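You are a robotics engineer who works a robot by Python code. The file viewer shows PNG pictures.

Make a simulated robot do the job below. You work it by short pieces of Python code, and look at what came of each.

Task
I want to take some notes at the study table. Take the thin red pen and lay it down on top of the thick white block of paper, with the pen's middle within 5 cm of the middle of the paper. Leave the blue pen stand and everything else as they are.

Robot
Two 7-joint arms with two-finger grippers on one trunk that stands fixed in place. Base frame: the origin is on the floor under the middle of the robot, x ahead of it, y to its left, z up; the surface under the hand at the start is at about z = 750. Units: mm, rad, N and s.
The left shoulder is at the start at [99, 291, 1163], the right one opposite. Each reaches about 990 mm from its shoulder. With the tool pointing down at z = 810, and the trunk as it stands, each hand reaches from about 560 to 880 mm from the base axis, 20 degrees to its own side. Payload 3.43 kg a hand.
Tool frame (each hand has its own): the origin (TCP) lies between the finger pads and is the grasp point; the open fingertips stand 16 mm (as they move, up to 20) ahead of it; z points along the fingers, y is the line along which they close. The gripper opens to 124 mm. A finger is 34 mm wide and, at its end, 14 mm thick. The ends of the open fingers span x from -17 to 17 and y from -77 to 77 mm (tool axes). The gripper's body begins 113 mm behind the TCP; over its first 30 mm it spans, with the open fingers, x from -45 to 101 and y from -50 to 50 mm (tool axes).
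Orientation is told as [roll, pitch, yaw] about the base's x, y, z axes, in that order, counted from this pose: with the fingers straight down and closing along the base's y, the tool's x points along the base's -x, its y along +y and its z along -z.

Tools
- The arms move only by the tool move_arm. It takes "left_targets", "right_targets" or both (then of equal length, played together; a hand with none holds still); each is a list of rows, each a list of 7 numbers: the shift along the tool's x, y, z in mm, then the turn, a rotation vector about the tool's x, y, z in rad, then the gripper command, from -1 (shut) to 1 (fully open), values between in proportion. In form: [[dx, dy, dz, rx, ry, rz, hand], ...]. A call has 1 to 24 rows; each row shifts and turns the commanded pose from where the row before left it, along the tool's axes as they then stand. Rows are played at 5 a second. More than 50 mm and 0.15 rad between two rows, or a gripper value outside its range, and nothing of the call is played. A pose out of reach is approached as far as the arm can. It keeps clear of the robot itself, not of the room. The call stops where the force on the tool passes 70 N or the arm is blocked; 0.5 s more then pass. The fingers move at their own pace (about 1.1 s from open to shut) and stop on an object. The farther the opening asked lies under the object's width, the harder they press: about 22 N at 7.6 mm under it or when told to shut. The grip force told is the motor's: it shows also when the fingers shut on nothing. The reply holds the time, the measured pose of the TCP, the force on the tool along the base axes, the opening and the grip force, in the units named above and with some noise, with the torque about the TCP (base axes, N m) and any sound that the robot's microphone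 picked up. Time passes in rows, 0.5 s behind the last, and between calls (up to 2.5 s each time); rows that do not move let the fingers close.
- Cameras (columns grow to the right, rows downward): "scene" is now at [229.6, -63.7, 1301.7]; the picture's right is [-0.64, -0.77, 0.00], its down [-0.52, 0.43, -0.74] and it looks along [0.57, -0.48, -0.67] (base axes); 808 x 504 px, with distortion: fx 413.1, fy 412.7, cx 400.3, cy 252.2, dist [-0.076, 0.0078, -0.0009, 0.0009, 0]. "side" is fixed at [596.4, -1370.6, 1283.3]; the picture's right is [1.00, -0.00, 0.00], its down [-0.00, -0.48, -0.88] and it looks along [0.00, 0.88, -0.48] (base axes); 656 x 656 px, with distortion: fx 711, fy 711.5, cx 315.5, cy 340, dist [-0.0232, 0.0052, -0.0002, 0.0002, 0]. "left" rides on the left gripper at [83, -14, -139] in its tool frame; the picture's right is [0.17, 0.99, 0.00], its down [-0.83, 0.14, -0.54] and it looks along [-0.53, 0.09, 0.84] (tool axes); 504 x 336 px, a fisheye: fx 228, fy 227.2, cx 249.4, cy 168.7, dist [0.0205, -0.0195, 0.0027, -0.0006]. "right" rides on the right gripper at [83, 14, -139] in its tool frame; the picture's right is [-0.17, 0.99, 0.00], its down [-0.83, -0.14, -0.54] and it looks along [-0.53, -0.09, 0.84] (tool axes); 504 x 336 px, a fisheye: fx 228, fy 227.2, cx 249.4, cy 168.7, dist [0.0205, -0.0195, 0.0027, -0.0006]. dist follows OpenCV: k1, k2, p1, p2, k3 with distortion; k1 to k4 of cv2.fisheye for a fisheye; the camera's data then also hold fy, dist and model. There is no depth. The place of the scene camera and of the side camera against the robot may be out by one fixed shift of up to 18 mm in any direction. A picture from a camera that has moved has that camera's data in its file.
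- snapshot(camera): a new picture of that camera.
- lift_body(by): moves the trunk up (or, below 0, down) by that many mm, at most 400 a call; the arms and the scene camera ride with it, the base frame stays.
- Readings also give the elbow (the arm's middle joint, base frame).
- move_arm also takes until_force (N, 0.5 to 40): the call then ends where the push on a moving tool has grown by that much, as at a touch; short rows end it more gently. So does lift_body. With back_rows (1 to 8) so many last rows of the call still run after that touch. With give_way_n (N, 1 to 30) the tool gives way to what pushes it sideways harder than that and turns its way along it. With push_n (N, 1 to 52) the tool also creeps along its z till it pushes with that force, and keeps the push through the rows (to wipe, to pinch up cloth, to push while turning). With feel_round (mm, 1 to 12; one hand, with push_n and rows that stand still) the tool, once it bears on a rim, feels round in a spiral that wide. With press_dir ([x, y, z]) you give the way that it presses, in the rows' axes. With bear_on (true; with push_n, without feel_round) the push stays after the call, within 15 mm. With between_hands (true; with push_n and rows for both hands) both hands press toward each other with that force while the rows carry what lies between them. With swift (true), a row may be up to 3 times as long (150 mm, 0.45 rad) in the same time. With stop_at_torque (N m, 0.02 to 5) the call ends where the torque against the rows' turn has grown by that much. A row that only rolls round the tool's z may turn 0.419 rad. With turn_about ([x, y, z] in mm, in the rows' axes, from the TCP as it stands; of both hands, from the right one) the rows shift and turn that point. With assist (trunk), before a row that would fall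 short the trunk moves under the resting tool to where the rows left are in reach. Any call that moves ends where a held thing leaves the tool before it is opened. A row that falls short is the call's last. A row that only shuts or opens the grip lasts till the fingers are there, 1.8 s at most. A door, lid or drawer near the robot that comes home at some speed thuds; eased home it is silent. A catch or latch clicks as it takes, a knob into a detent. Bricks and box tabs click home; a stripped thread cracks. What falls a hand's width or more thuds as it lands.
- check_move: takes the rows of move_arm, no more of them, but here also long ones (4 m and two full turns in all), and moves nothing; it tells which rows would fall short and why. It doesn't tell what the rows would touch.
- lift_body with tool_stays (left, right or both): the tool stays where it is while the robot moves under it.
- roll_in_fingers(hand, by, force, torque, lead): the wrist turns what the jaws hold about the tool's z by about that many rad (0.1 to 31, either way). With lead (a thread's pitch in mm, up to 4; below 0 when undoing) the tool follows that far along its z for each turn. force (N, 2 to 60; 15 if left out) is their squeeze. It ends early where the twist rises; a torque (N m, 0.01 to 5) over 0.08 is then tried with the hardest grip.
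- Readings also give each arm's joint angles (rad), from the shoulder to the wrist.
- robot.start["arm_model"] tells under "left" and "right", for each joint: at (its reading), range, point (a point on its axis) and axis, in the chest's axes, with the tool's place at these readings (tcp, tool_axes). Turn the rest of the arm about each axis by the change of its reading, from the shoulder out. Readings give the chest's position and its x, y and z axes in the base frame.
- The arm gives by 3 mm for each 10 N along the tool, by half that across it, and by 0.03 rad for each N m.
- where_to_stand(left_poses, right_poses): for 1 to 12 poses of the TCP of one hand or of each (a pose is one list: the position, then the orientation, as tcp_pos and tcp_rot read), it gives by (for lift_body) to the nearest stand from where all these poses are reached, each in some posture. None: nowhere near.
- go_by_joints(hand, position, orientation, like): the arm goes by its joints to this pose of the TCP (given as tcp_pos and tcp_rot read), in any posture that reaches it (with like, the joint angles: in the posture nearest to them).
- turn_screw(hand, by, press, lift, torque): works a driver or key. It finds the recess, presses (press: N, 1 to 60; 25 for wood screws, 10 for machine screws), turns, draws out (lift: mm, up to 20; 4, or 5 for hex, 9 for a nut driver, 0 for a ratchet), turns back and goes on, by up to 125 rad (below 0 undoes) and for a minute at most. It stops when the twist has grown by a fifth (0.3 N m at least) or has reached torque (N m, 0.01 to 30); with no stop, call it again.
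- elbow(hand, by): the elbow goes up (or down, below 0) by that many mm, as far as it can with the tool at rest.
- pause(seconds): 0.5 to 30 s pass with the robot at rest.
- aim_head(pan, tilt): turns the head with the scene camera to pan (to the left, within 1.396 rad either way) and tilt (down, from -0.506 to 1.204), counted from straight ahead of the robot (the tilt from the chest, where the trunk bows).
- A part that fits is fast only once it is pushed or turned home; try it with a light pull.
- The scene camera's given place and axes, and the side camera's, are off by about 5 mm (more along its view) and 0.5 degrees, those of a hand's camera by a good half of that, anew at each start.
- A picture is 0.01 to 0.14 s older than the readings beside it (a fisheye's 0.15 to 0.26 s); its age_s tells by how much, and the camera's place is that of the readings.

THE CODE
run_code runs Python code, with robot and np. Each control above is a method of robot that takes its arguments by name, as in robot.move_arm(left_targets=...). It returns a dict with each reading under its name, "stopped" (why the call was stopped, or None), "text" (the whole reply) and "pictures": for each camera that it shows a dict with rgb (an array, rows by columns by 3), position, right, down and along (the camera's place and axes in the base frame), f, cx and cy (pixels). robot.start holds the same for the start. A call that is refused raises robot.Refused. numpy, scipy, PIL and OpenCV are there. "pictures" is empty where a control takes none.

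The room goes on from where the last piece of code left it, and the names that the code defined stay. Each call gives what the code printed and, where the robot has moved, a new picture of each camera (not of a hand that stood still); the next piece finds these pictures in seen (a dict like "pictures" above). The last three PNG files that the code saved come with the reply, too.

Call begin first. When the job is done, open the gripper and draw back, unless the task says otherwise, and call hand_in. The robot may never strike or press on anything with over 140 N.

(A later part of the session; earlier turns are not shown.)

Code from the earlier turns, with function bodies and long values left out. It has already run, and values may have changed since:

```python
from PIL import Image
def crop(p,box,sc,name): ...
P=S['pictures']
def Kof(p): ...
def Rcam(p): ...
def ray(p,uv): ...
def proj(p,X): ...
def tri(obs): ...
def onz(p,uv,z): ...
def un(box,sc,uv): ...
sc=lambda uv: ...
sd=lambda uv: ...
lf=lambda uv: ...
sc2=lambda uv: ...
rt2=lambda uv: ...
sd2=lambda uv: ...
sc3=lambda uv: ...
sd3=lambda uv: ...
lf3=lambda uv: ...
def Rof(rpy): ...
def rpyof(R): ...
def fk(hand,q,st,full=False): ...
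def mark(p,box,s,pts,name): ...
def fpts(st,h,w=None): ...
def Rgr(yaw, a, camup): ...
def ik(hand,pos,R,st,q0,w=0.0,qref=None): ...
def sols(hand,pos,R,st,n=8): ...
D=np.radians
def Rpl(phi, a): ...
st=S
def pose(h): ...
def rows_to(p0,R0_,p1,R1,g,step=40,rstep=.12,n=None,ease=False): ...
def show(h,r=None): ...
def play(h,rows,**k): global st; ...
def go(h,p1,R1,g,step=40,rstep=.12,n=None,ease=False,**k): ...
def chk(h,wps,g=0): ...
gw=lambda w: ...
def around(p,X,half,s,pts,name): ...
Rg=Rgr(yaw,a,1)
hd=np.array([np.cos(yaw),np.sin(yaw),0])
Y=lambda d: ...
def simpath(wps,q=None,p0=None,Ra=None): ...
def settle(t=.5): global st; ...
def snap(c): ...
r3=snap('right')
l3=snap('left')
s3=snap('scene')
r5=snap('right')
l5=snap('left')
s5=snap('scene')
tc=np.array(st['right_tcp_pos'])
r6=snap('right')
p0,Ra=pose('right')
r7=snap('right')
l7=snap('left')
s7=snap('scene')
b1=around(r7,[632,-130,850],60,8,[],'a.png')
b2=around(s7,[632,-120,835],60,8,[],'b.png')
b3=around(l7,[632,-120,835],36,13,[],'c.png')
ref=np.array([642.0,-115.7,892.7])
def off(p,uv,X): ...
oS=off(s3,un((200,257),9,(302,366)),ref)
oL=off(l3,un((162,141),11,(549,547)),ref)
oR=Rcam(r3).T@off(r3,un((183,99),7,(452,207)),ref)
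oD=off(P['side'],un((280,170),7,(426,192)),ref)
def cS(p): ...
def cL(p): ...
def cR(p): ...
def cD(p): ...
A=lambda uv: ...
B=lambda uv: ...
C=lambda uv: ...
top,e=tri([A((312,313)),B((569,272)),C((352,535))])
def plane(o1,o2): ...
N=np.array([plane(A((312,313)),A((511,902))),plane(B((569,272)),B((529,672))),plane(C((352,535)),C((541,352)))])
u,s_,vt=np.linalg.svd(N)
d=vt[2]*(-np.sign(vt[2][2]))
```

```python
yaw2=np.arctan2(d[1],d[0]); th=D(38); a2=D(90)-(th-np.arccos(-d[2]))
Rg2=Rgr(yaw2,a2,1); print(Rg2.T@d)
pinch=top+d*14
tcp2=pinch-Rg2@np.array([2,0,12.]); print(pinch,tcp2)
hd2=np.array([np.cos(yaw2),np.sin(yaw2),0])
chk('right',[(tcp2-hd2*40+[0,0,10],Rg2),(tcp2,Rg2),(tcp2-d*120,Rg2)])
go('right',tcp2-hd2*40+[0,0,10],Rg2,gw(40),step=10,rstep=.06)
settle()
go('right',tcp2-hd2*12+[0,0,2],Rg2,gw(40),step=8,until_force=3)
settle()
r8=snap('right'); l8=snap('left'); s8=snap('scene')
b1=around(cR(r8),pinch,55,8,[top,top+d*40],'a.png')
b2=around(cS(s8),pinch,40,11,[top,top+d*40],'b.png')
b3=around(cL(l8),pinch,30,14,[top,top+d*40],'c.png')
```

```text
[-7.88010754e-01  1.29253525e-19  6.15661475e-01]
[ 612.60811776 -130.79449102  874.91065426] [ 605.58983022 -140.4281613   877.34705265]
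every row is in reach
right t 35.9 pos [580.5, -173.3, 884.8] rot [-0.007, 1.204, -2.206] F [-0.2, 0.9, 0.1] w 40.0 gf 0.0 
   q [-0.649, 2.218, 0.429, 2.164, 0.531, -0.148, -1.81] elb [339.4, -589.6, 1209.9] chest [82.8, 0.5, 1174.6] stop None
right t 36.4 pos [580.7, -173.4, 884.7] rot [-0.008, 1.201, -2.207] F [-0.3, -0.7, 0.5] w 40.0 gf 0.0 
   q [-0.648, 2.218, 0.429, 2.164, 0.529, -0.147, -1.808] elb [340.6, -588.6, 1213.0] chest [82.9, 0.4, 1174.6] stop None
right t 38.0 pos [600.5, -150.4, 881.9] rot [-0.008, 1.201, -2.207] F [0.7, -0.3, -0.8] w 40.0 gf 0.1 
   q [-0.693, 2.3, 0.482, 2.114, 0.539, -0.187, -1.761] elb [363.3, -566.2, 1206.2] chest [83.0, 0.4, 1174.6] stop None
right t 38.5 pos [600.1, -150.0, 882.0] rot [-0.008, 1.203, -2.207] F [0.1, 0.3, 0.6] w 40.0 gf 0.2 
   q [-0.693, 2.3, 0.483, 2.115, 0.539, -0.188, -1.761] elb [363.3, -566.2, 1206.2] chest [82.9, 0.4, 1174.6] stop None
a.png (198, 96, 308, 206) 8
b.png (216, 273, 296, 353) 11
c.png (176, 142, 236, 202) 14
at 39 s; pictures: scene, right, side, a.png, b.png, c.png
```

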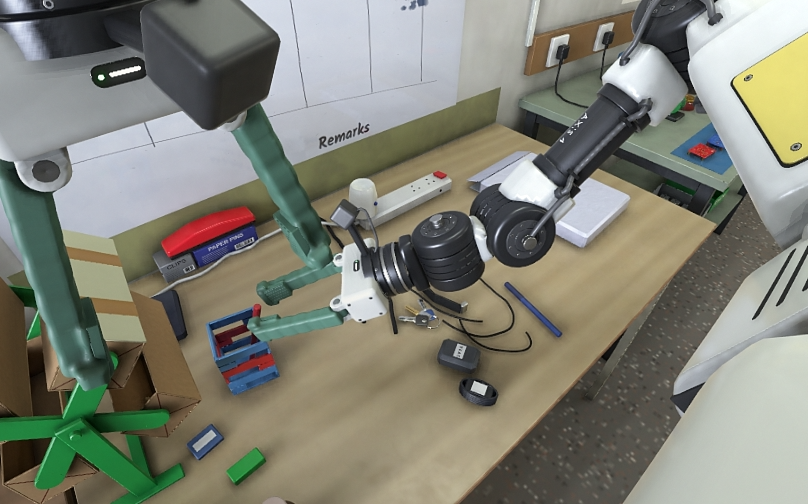

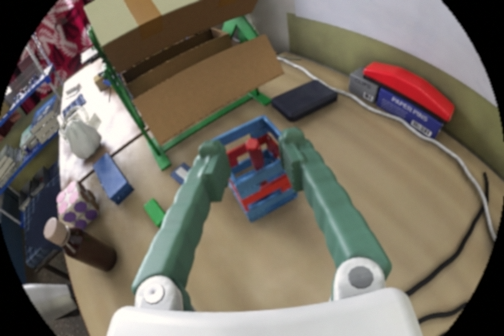

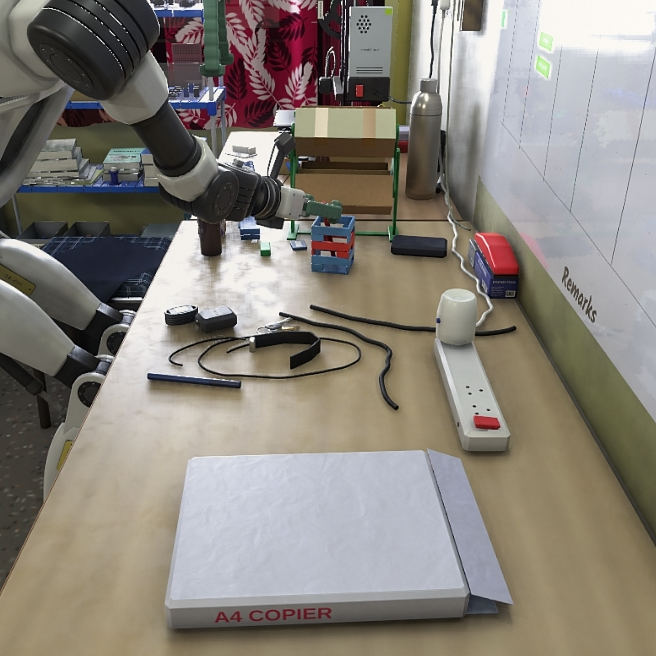

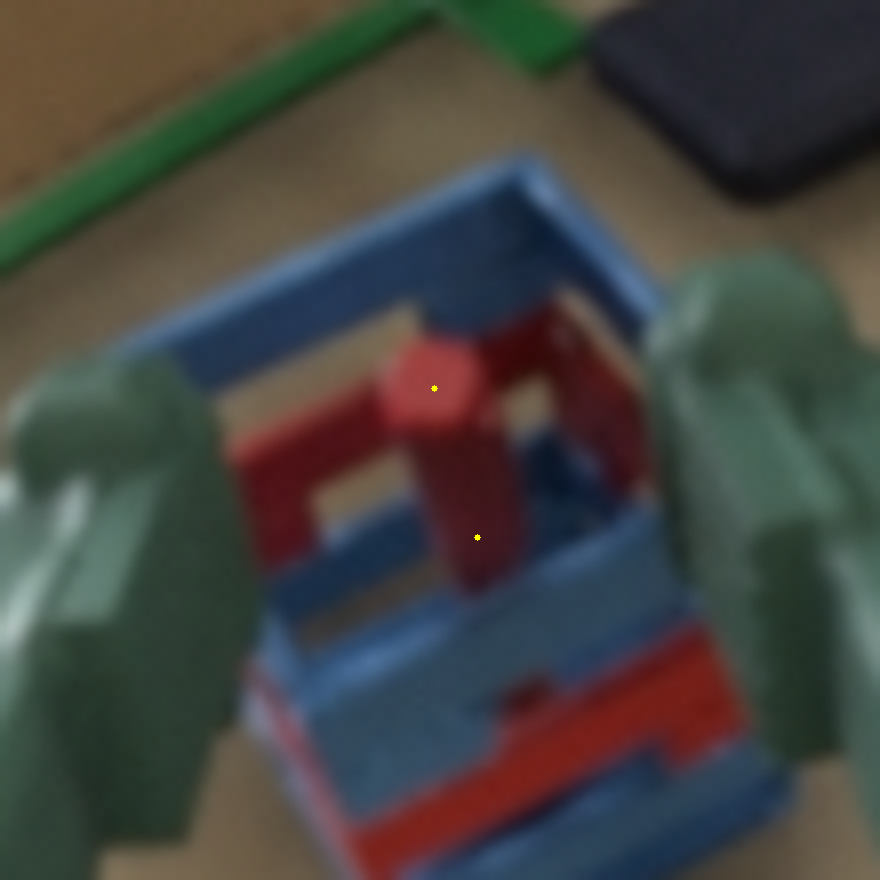

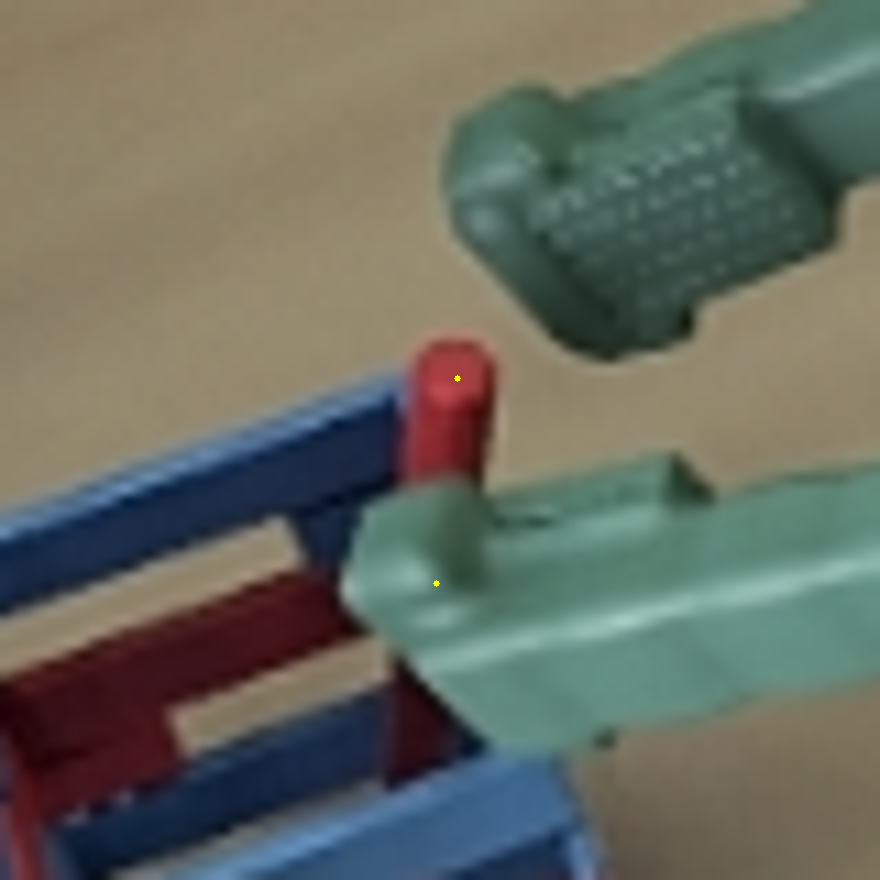

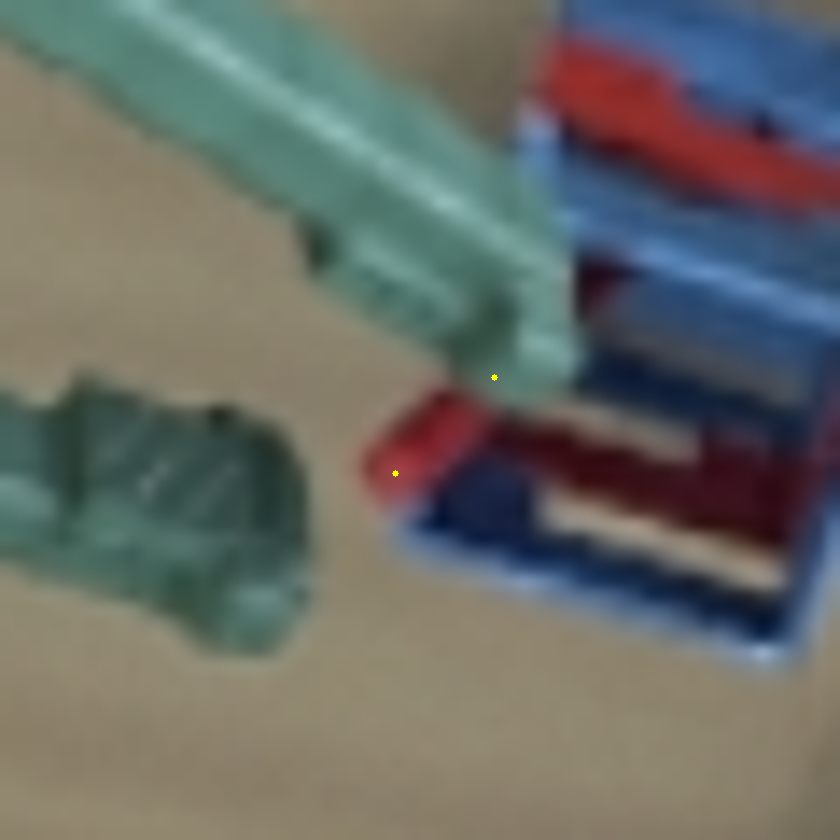

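```python
p0,Ra=pose('right'); dl=Ra.T@(tcp2-p0); print(dl); dl[1]=0
play('right',[list(dl/2)+[0,0,0,gw(40)]]*2,until_force=3)
play('right',[[0,0,0,0,0,0,gw(w)] for w in(33,26,20,20)])
settle()
r8=snap('right'); l8=snap('left'); s8=snap('scene')
p0,Ra=pose('right'); print('top in tool',Ra.T@(top-p0))
b1=around(cR(r8),pinch,55,8,[top,pinch],'a.png')
b2=around(cS(s8),pinch,40,11,[top,pinch],'b.png')
b3=around(cL(l8),pinch,30,14,[top,pinch],'c.png')
```

```text
[-0.40065238 -1.17603995 11.91069514]
right t 39.5 pos [607.7, -142.1, 877.3] rot [-0.008, 1.203, -2.207] F [0.7, -1.3, -0.2] w 40.0 gf 0.1 
   q [-0.716, 2.33, 0.501, 2.091, 0.546, -0.199, -1.749] elb [374.1, -559.1, 1202.1] chest [82.8, 0.4, 1174.6] stop None
right t 41.1 pos [607.8, -141.9, 877.4] rot [-0.008, 1.203, -2.207] F [0.1, 0.6, -0.8] w 20.0 gf 0.1 
   q [-0.716, 2.33, 0.501, 2.091, 0.546, -0.199, -1.749] elb [374.1, -559.1, 1202.1] chest [82.9, 0.4, 1174.6] stop None
right t 41.6 pos [607.8, -141.8, 877.4] rot [-0.008, 1.203, -2.207] F [0.2, 0.7, -0.5] w 20.0 gf 0.0 
   q [-0.716, 2.33, 0.501, 2.091, 0.546, -0.199, -1.749] elb [374.1, -559.1, 1202.1] chest [82.9, 0.4, 1174.6] stop None
top in tool [12.9106971  -2.61885799  3.21177261]
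a.png (198, 101, 308, 211) 8
b.png (216, 273, 296, 353) 11
c.png (176, 142, 236, 202) 14
at 42 s; pictures: scene, right, side, a.png, b.png, c.png
```

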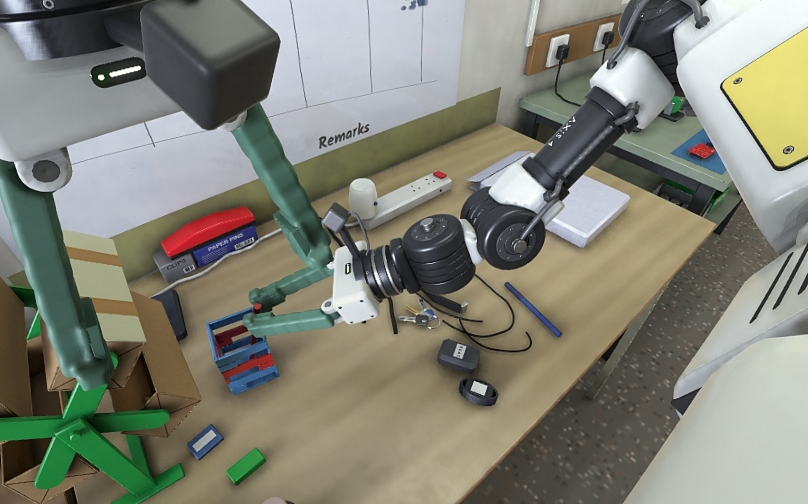

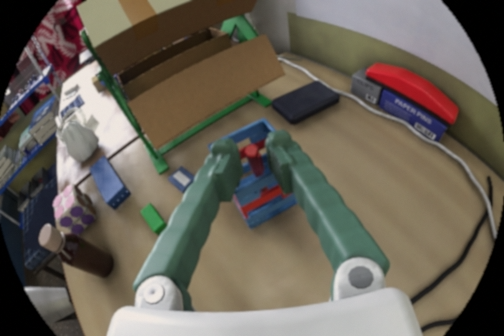

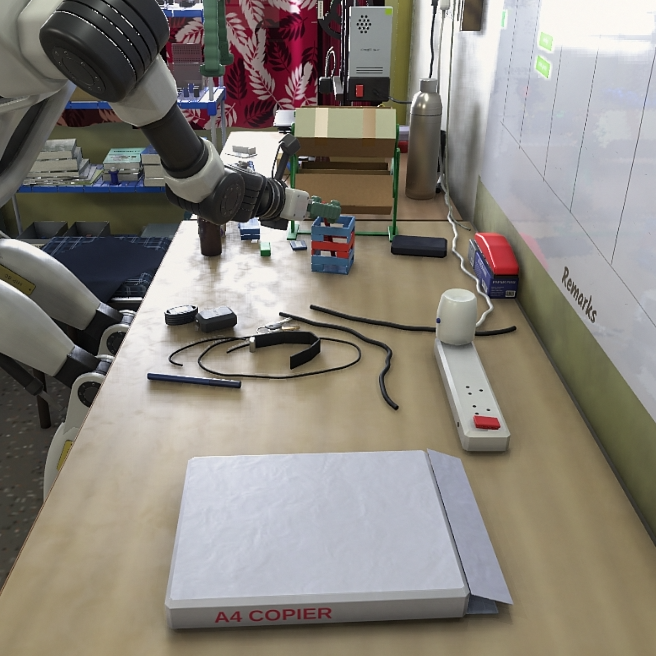

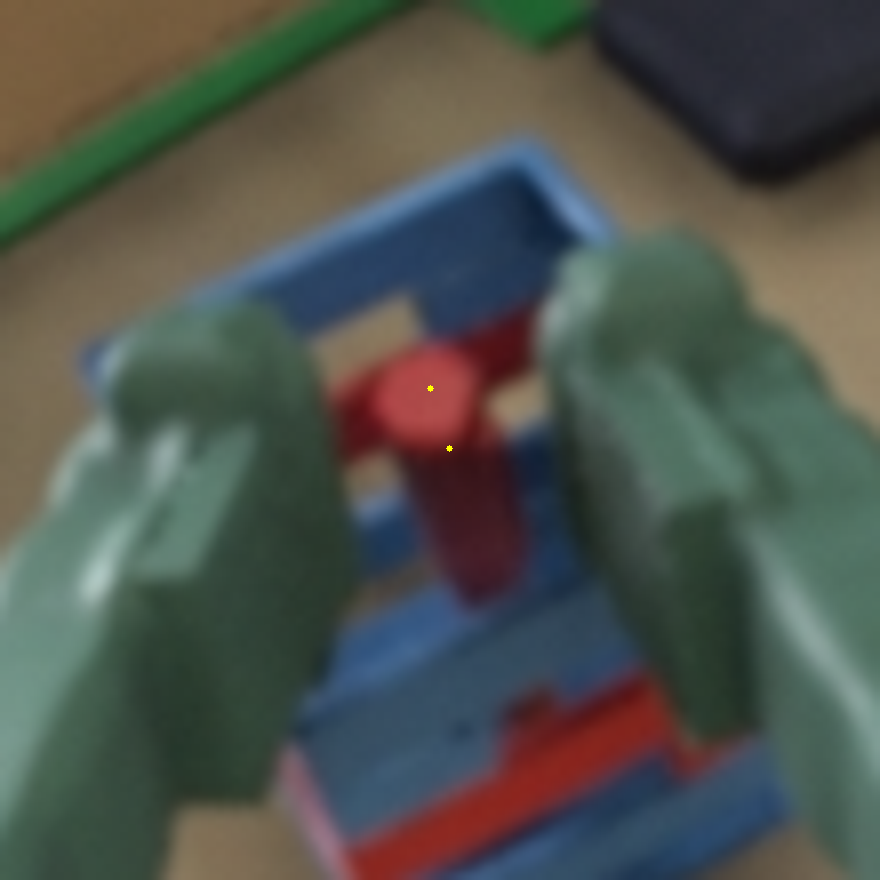

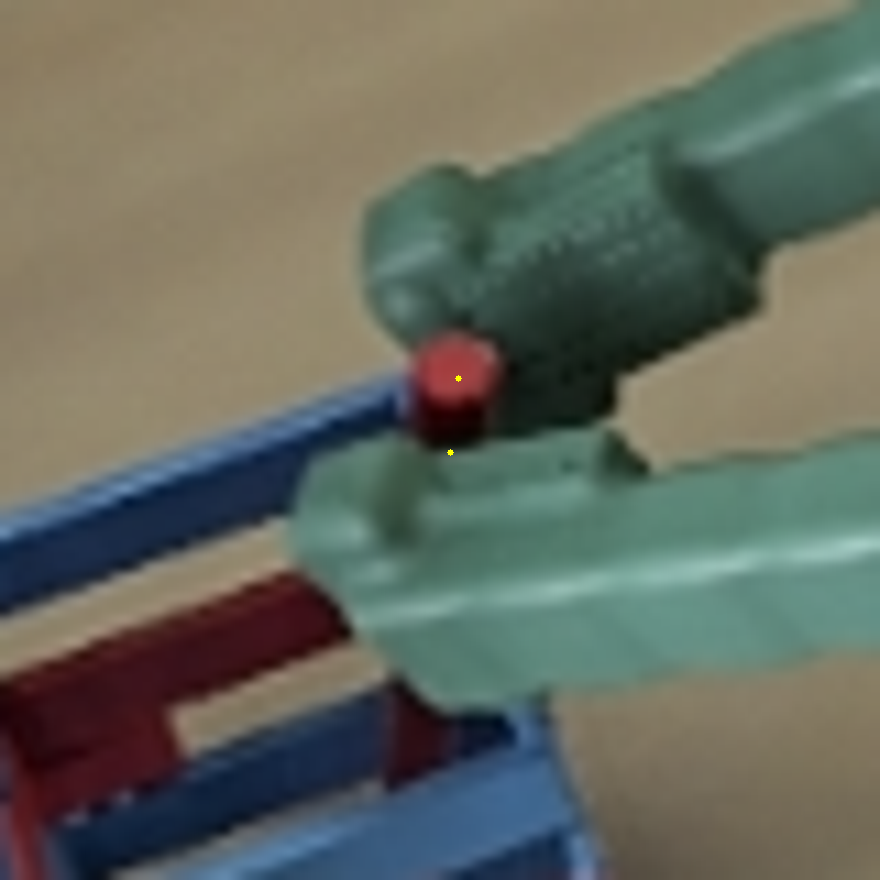

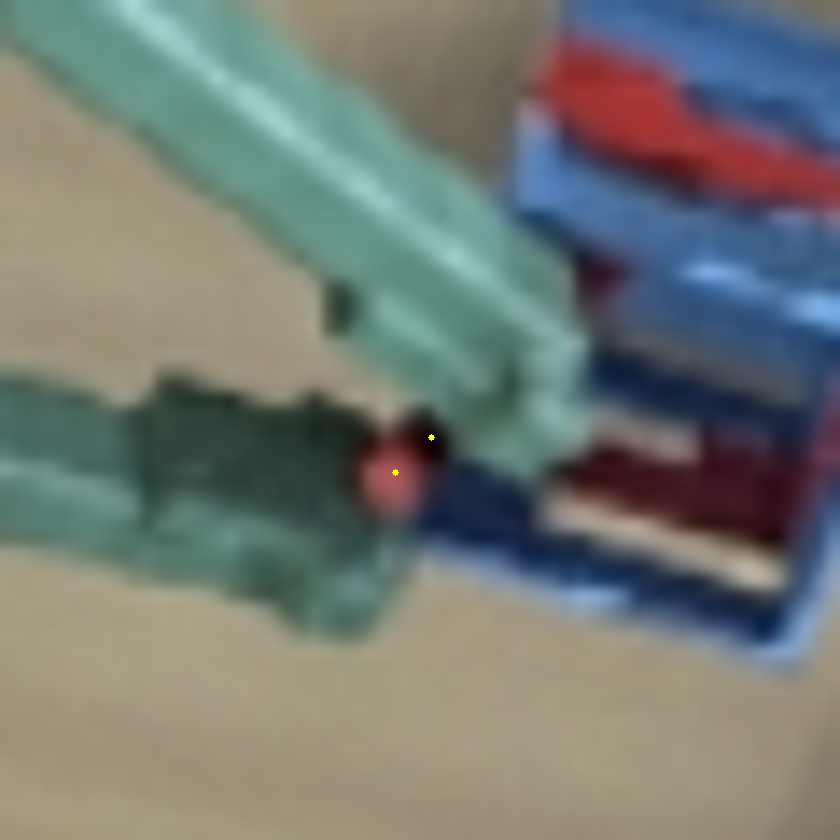

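```python
play('right',[[0,-.7,0,0,0,0,gw(20)]]+[[0,0,0,0,0,0,gw(w)] for w in(16,12,12)])
play('right',[[0,0,0,0,0,0,gw(w)] for w in(8.5,8.5)])
play('right',[[0,0,0,0,0,0,gw(w)] for w in(5,5)])
settle(1)
r9=snap('right'); l9=snap('left'); s9=snap('scene')
b1=around(cR(r9),pinch,55,8,[top,pinch],'a.png')
b2=around(cS(s9),pinch-[0,0,25],50,9,[top,pinch],'b.png')
```

```text
right t 42.6 pos [606.3, -141.1, 875.5] rot [-0.008, 1.203, -2.207] F [0.0, 0.3, 0.4] w 11.7 gf 0.0 
   q [-0.716, 2.33, 0.501, 2.093, 0.546, -0.202, -1.751] elb [374.8, -560.4, 1203.4] chest [82.9, 0.4, 1174.6] stop None
right t 43.2 pos [606.3, -141.1, 875.5] rot [-0.008, 1.203, -2.207] F [-0.2, 0.3, 0.4] w 10.6 gf 3.1 
   q [-0.716, 2.33, 0.501, 2.093, 0.546, -0.202, -1.751] elb [374.8, -560.4, 1203.4] chest [82.9, 0.4, 1174.6] stop None
right t 44.0 pos [606.3, -141.1, 875.5] rot [-0.008, 1.203, -2.207] F [-0.8, -0.1, -0.2] w 10.6 gf 12.8 
   q [-0.716, 2.33, 0.501, 2.093, 0.546, -0.202, -1.751] elb [374.8, -560.4, 1203.4] chest [82.9, 0.4, 1174.6] stop None
right t 45.0 pos [606.3, -141.1, 875.5] rot [-0.008, 1.203, -2.207] F [-0.3, 0.4, -0.6] w 10.6 gf 12.5 
   q [-0.716, 2.33, 0.501, 2.093, 0.546, -0.202, -1.751] elb [374.8, -560.4, 1203.4] chest [82.9, 0.4, 1174.6] stop None
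a.png (202, 102, 312, 212) 8
b.png (210, 275, 310, 375) 9
at 45 s; pictures: scene, right, side, a.png, b.png
```

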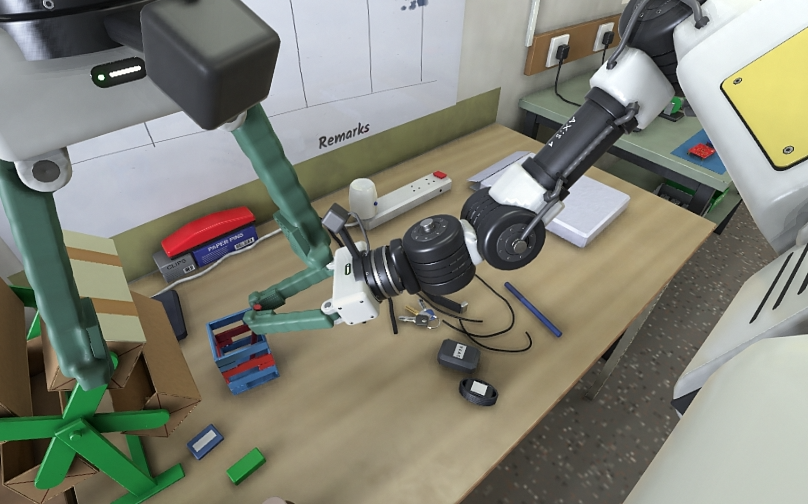

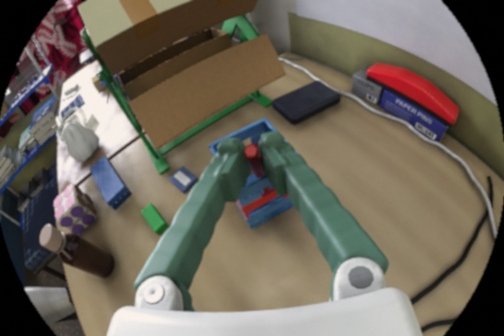

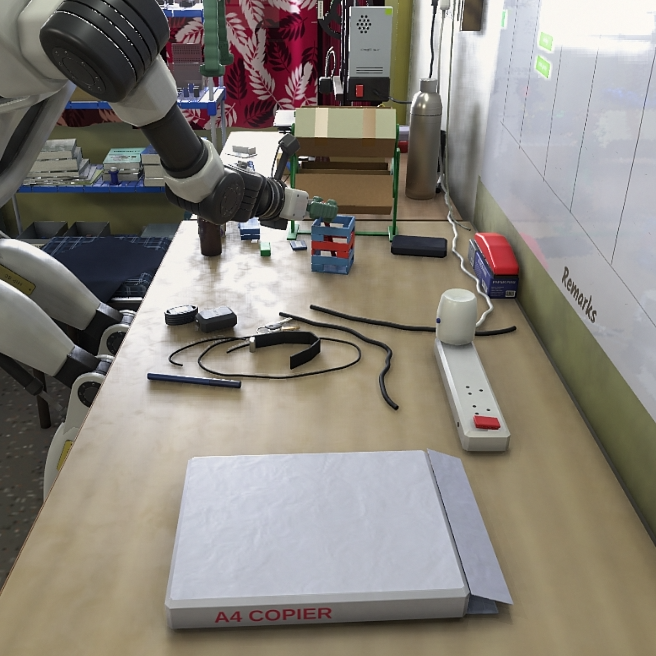

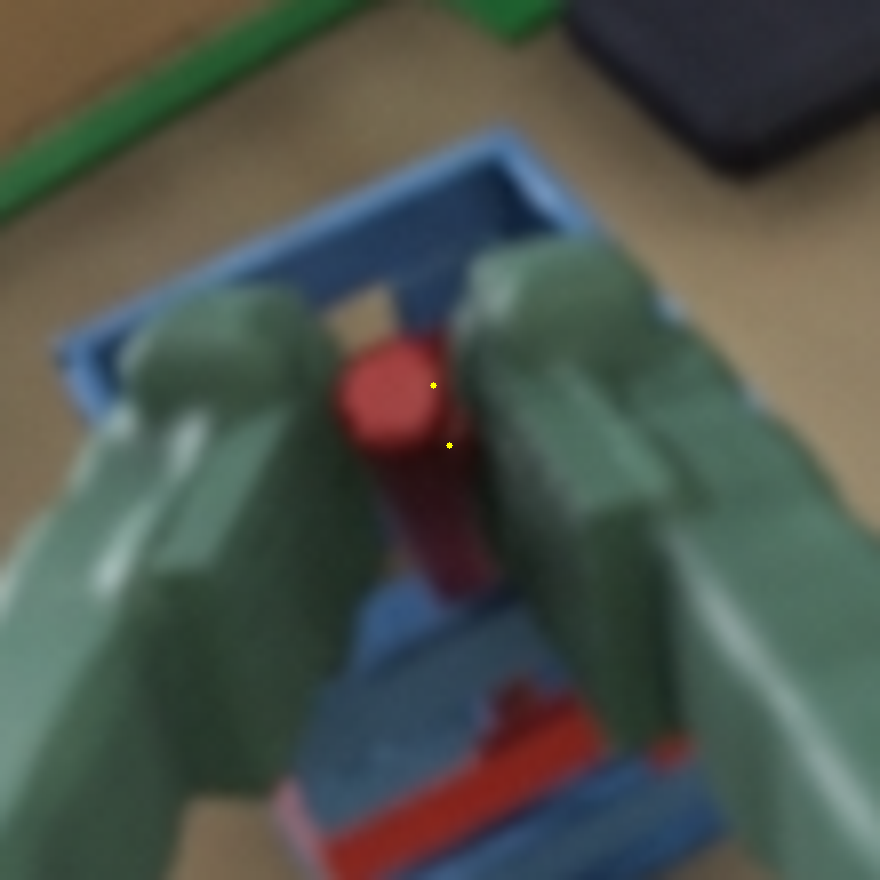

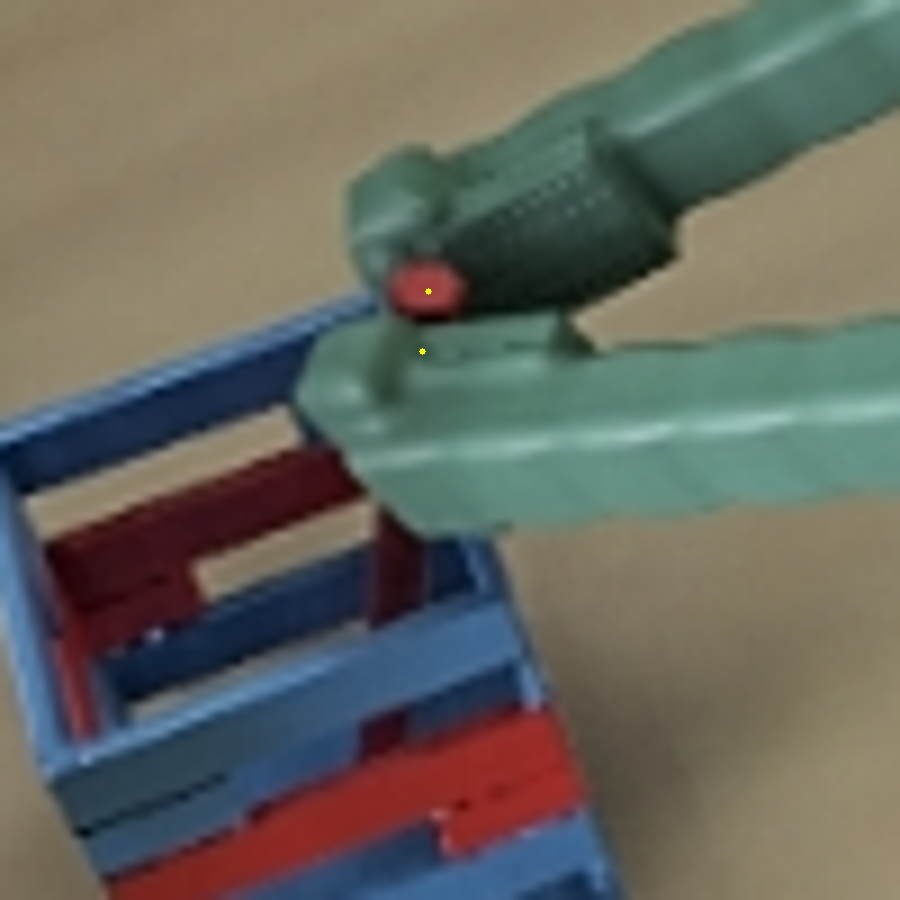

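```python
G=gw(1.5)
play('right',[[0,0,0,0,0,0,G]]*2)
settle(2)
ra=snap('right')
if st['right_grip_width']>9:
    p0,Ra=pose('right')
    go('right',p0+[0,0,40],None,G,step=6,until_force=4)
    settle()
rb=snap('right'); sb=snap('scene'); db=snap('side')
ims=[np.array(Image.fromarray(x['rgb']).crop((222,122,282,192)).resize((420,490),Image.BICUBIC)) for x in(r9,ra,rb)]
Image.fromarray(np.hstack(ims)).save('a.png')
b2=around(cS(sb),pinch-[0,0,25],70,6,[],'b.png')
b3=around(db,pinch-[0,0,25],55,8,[],'c.png')
```

```text
right t 45.6 pos [606.3, -141.1, 875.5] rot [-0.008, 1.203, -2.207] F [0.1, 0.9, 0.4] w 10.6 gf 12.5 
   q [-0.716, 2.33, 0.501, 2.093, 0.546, -0.202, -1.751] elb [374.8, -560.4, 1203.4] chest [82.9, 0.4, 1174.6] stop None
right t 47.6 pos [606.3, -141.1, 875.5] rot [-0.008, 1.203, -2.207] F [-1.7, 0.7, 0.3] w 10.6 gf 12.7 
   q [-0.716, 2.33, 0.501, 2.093, 0.546, -0.202, -1.751] elb [374.8, -560.4, 1203.4] chest [82.9, 0.4, 1174.6] stop None
right t 49.7 pos [606.4, -142.0, 915.6] rot [-0.008, 1.203, -2.207] F [0.5, -0.2, -0.9] w 10.6 gf 12.4 
   q [-0.597, 2.302, 0.494, 2.15, 0.471, -0.204, -1.688] elb [361.3, -567.7, 1234.0] chest [82.9, 0.4, 1174.6] stop None
right t 50.2 pos [606.4, -142.0, 915.9] rot [-0.008, 1.203, -2.207] F [-0.5, 0.3, 0.2] w 10.6 gf 12.5 
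   q [-0.595, 2.302, 0.494, 2.15, 0.471, -0.204, -1.688] elb [361.3, -567.7, 1234.0] chest [82.9, 0.4, 1174.6] stop None
b.png (190, 255, 330, 395) 6
c.png (269, 166, 379, 276) 8
at 50 s; pictures: scene, right, side, a.png, b.png, c.png
```

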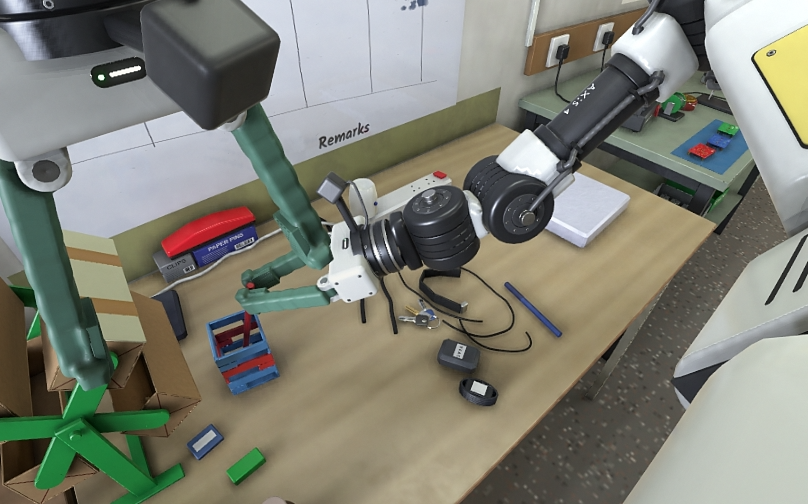

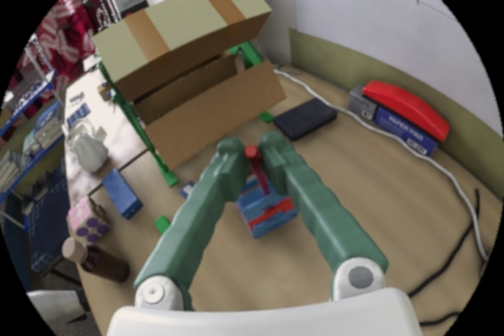

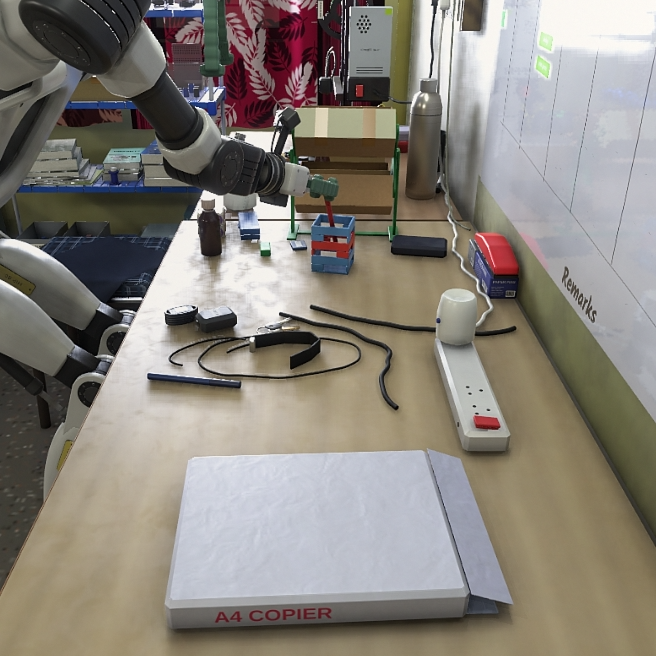

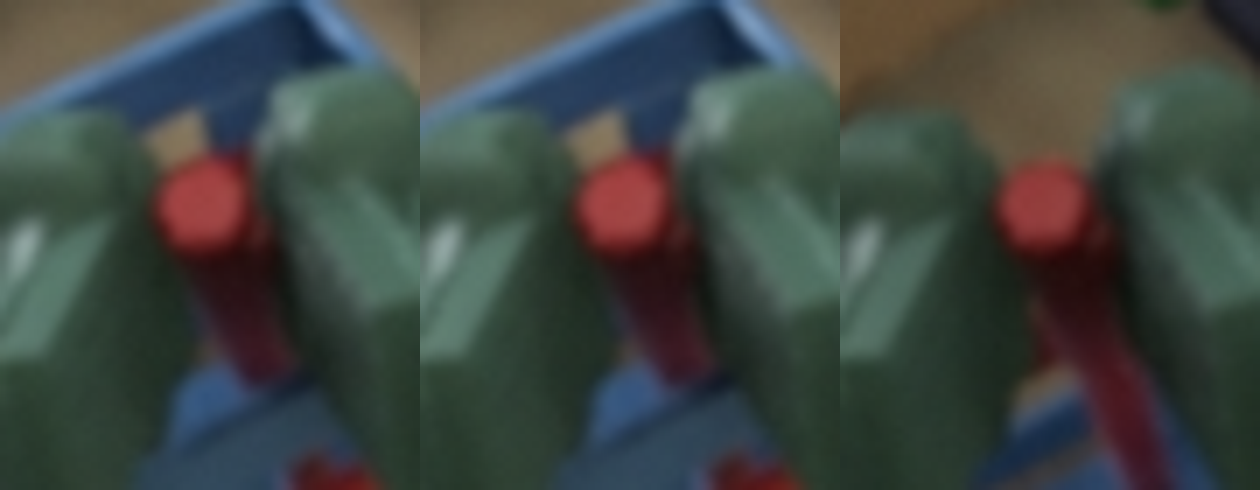

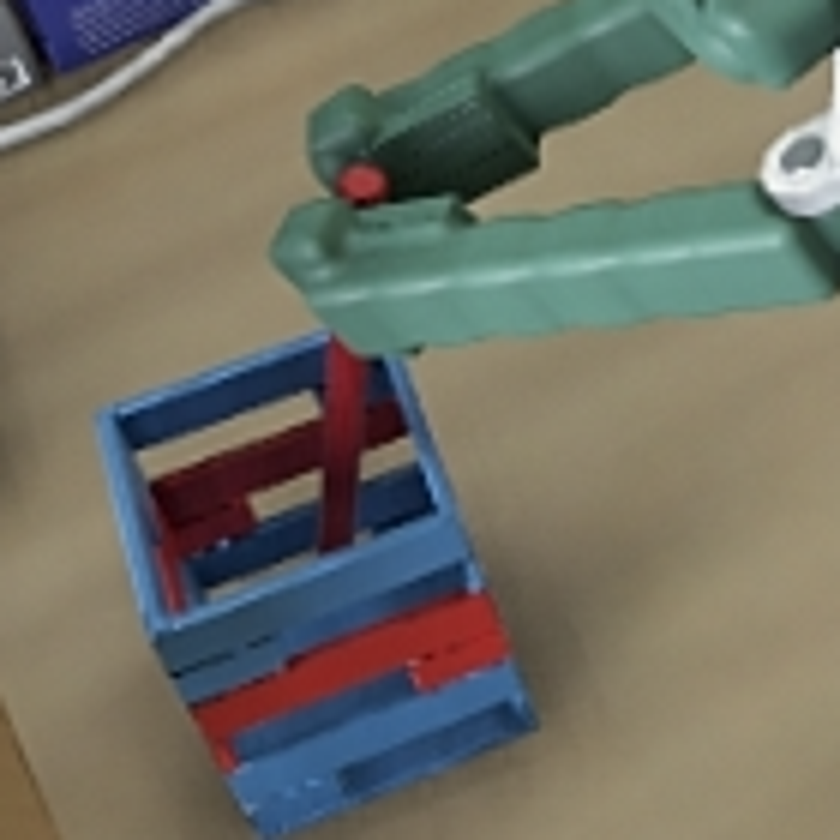

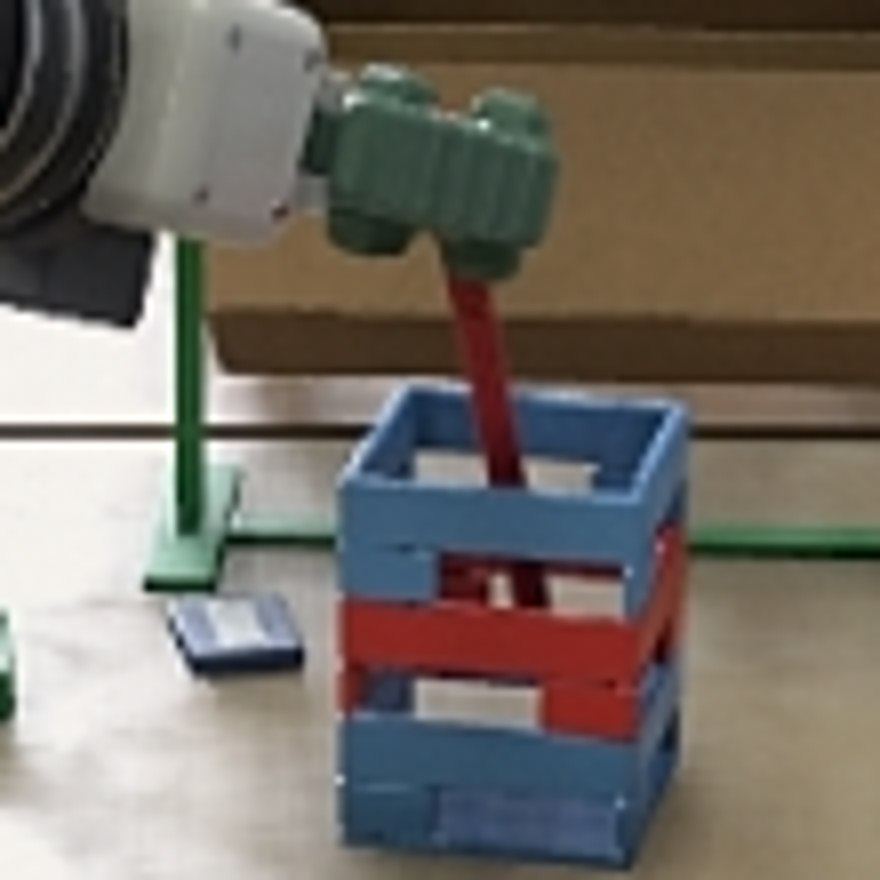

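```python
G=-1
play('right',[[0,0,0,0,0,0,G]]*3)
settle(2)
ra=snap('right')
if st['right_grip_width']>9:
    p0,Ra=pose('right')
    go('right',p0+[0,0,85],None,G,step=6,until_force=4)
    settle()
rb=snap('right'); sb=snap('scene'); db=snap('side'); lb=snap('left')
ims=[np.array(Image.fromarray(x['rgb']).crop((222,122,282,212)).resize((420,630),Image.BICUBIC)) for x in(r9,ra,rb)]
Image.fromarray(np.hstack(ims)).save('a.png')
p0,Ra=pose('right')
b2=around(cS(sb),p0+[15,25,-60],60,7,[],'b.png')
b3=around(db,p0+[15,25,-70],60,7,[],'c.png')
```

```text
right t 51.0 pos [606.4, -142.0, 915.8] rot [-0.008, 1.203, -2.207] F [-0.3, 0.1, -0.6] w 10.6 gf 12.8 
   q [-0.597, 2.302, 0.494, 2.15, 0.471, -0.204, -1.688] elb [361.3, -567.7, 1234.0] chest [82.9, 0.4, 1174.6] stop None
right t 53.0 pos [606.4, -142.0, 915.9] rot [-0.008, 1.203, -2.207] F [0.1, -1.0, 0.1] w 10.6 gf 12.6 
   q [-0.597, 2.302, 0.494, 2.15, 0.471, -0.204, -1.688] elb [361.3, -567.7, 1234.0] chest [82.9, 0.4, 1174.6] stop None
right t 57.0 pos [605.9, -141.1, 1001.0] rot [-0.008, 1.203, -2.207] F [-0.4, 0.1, 0.0] w 10.6 gf 12.7 
   q [-0.337, 2.264, 0.492, 2.238, 0.307, -0.187, -1.515] elb [324.7, -577.3, 1287.5] chest [82.9, 0.4, 1174.6] stop None
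right t 57.5 pos [605.9, -141.1, 1001.2] rot [-0.008, 1.203, -2.207] F [0.1, -0.8, 0.3] w 10.6 gf 12.4 
   q [-0.337, 2.264, 0.492, 2.238, 0.307, -0.187, -1.513] elb [323.8, -576.5, 1292.7] chest [82.9, 0.4, 1174.6] stop None
b.png (169, 220, 289, 340) 7
c.png (269, 115, 389, 235) 7
at 57 s; pictures: scene, right, side, a.png, b.png, c.png
```

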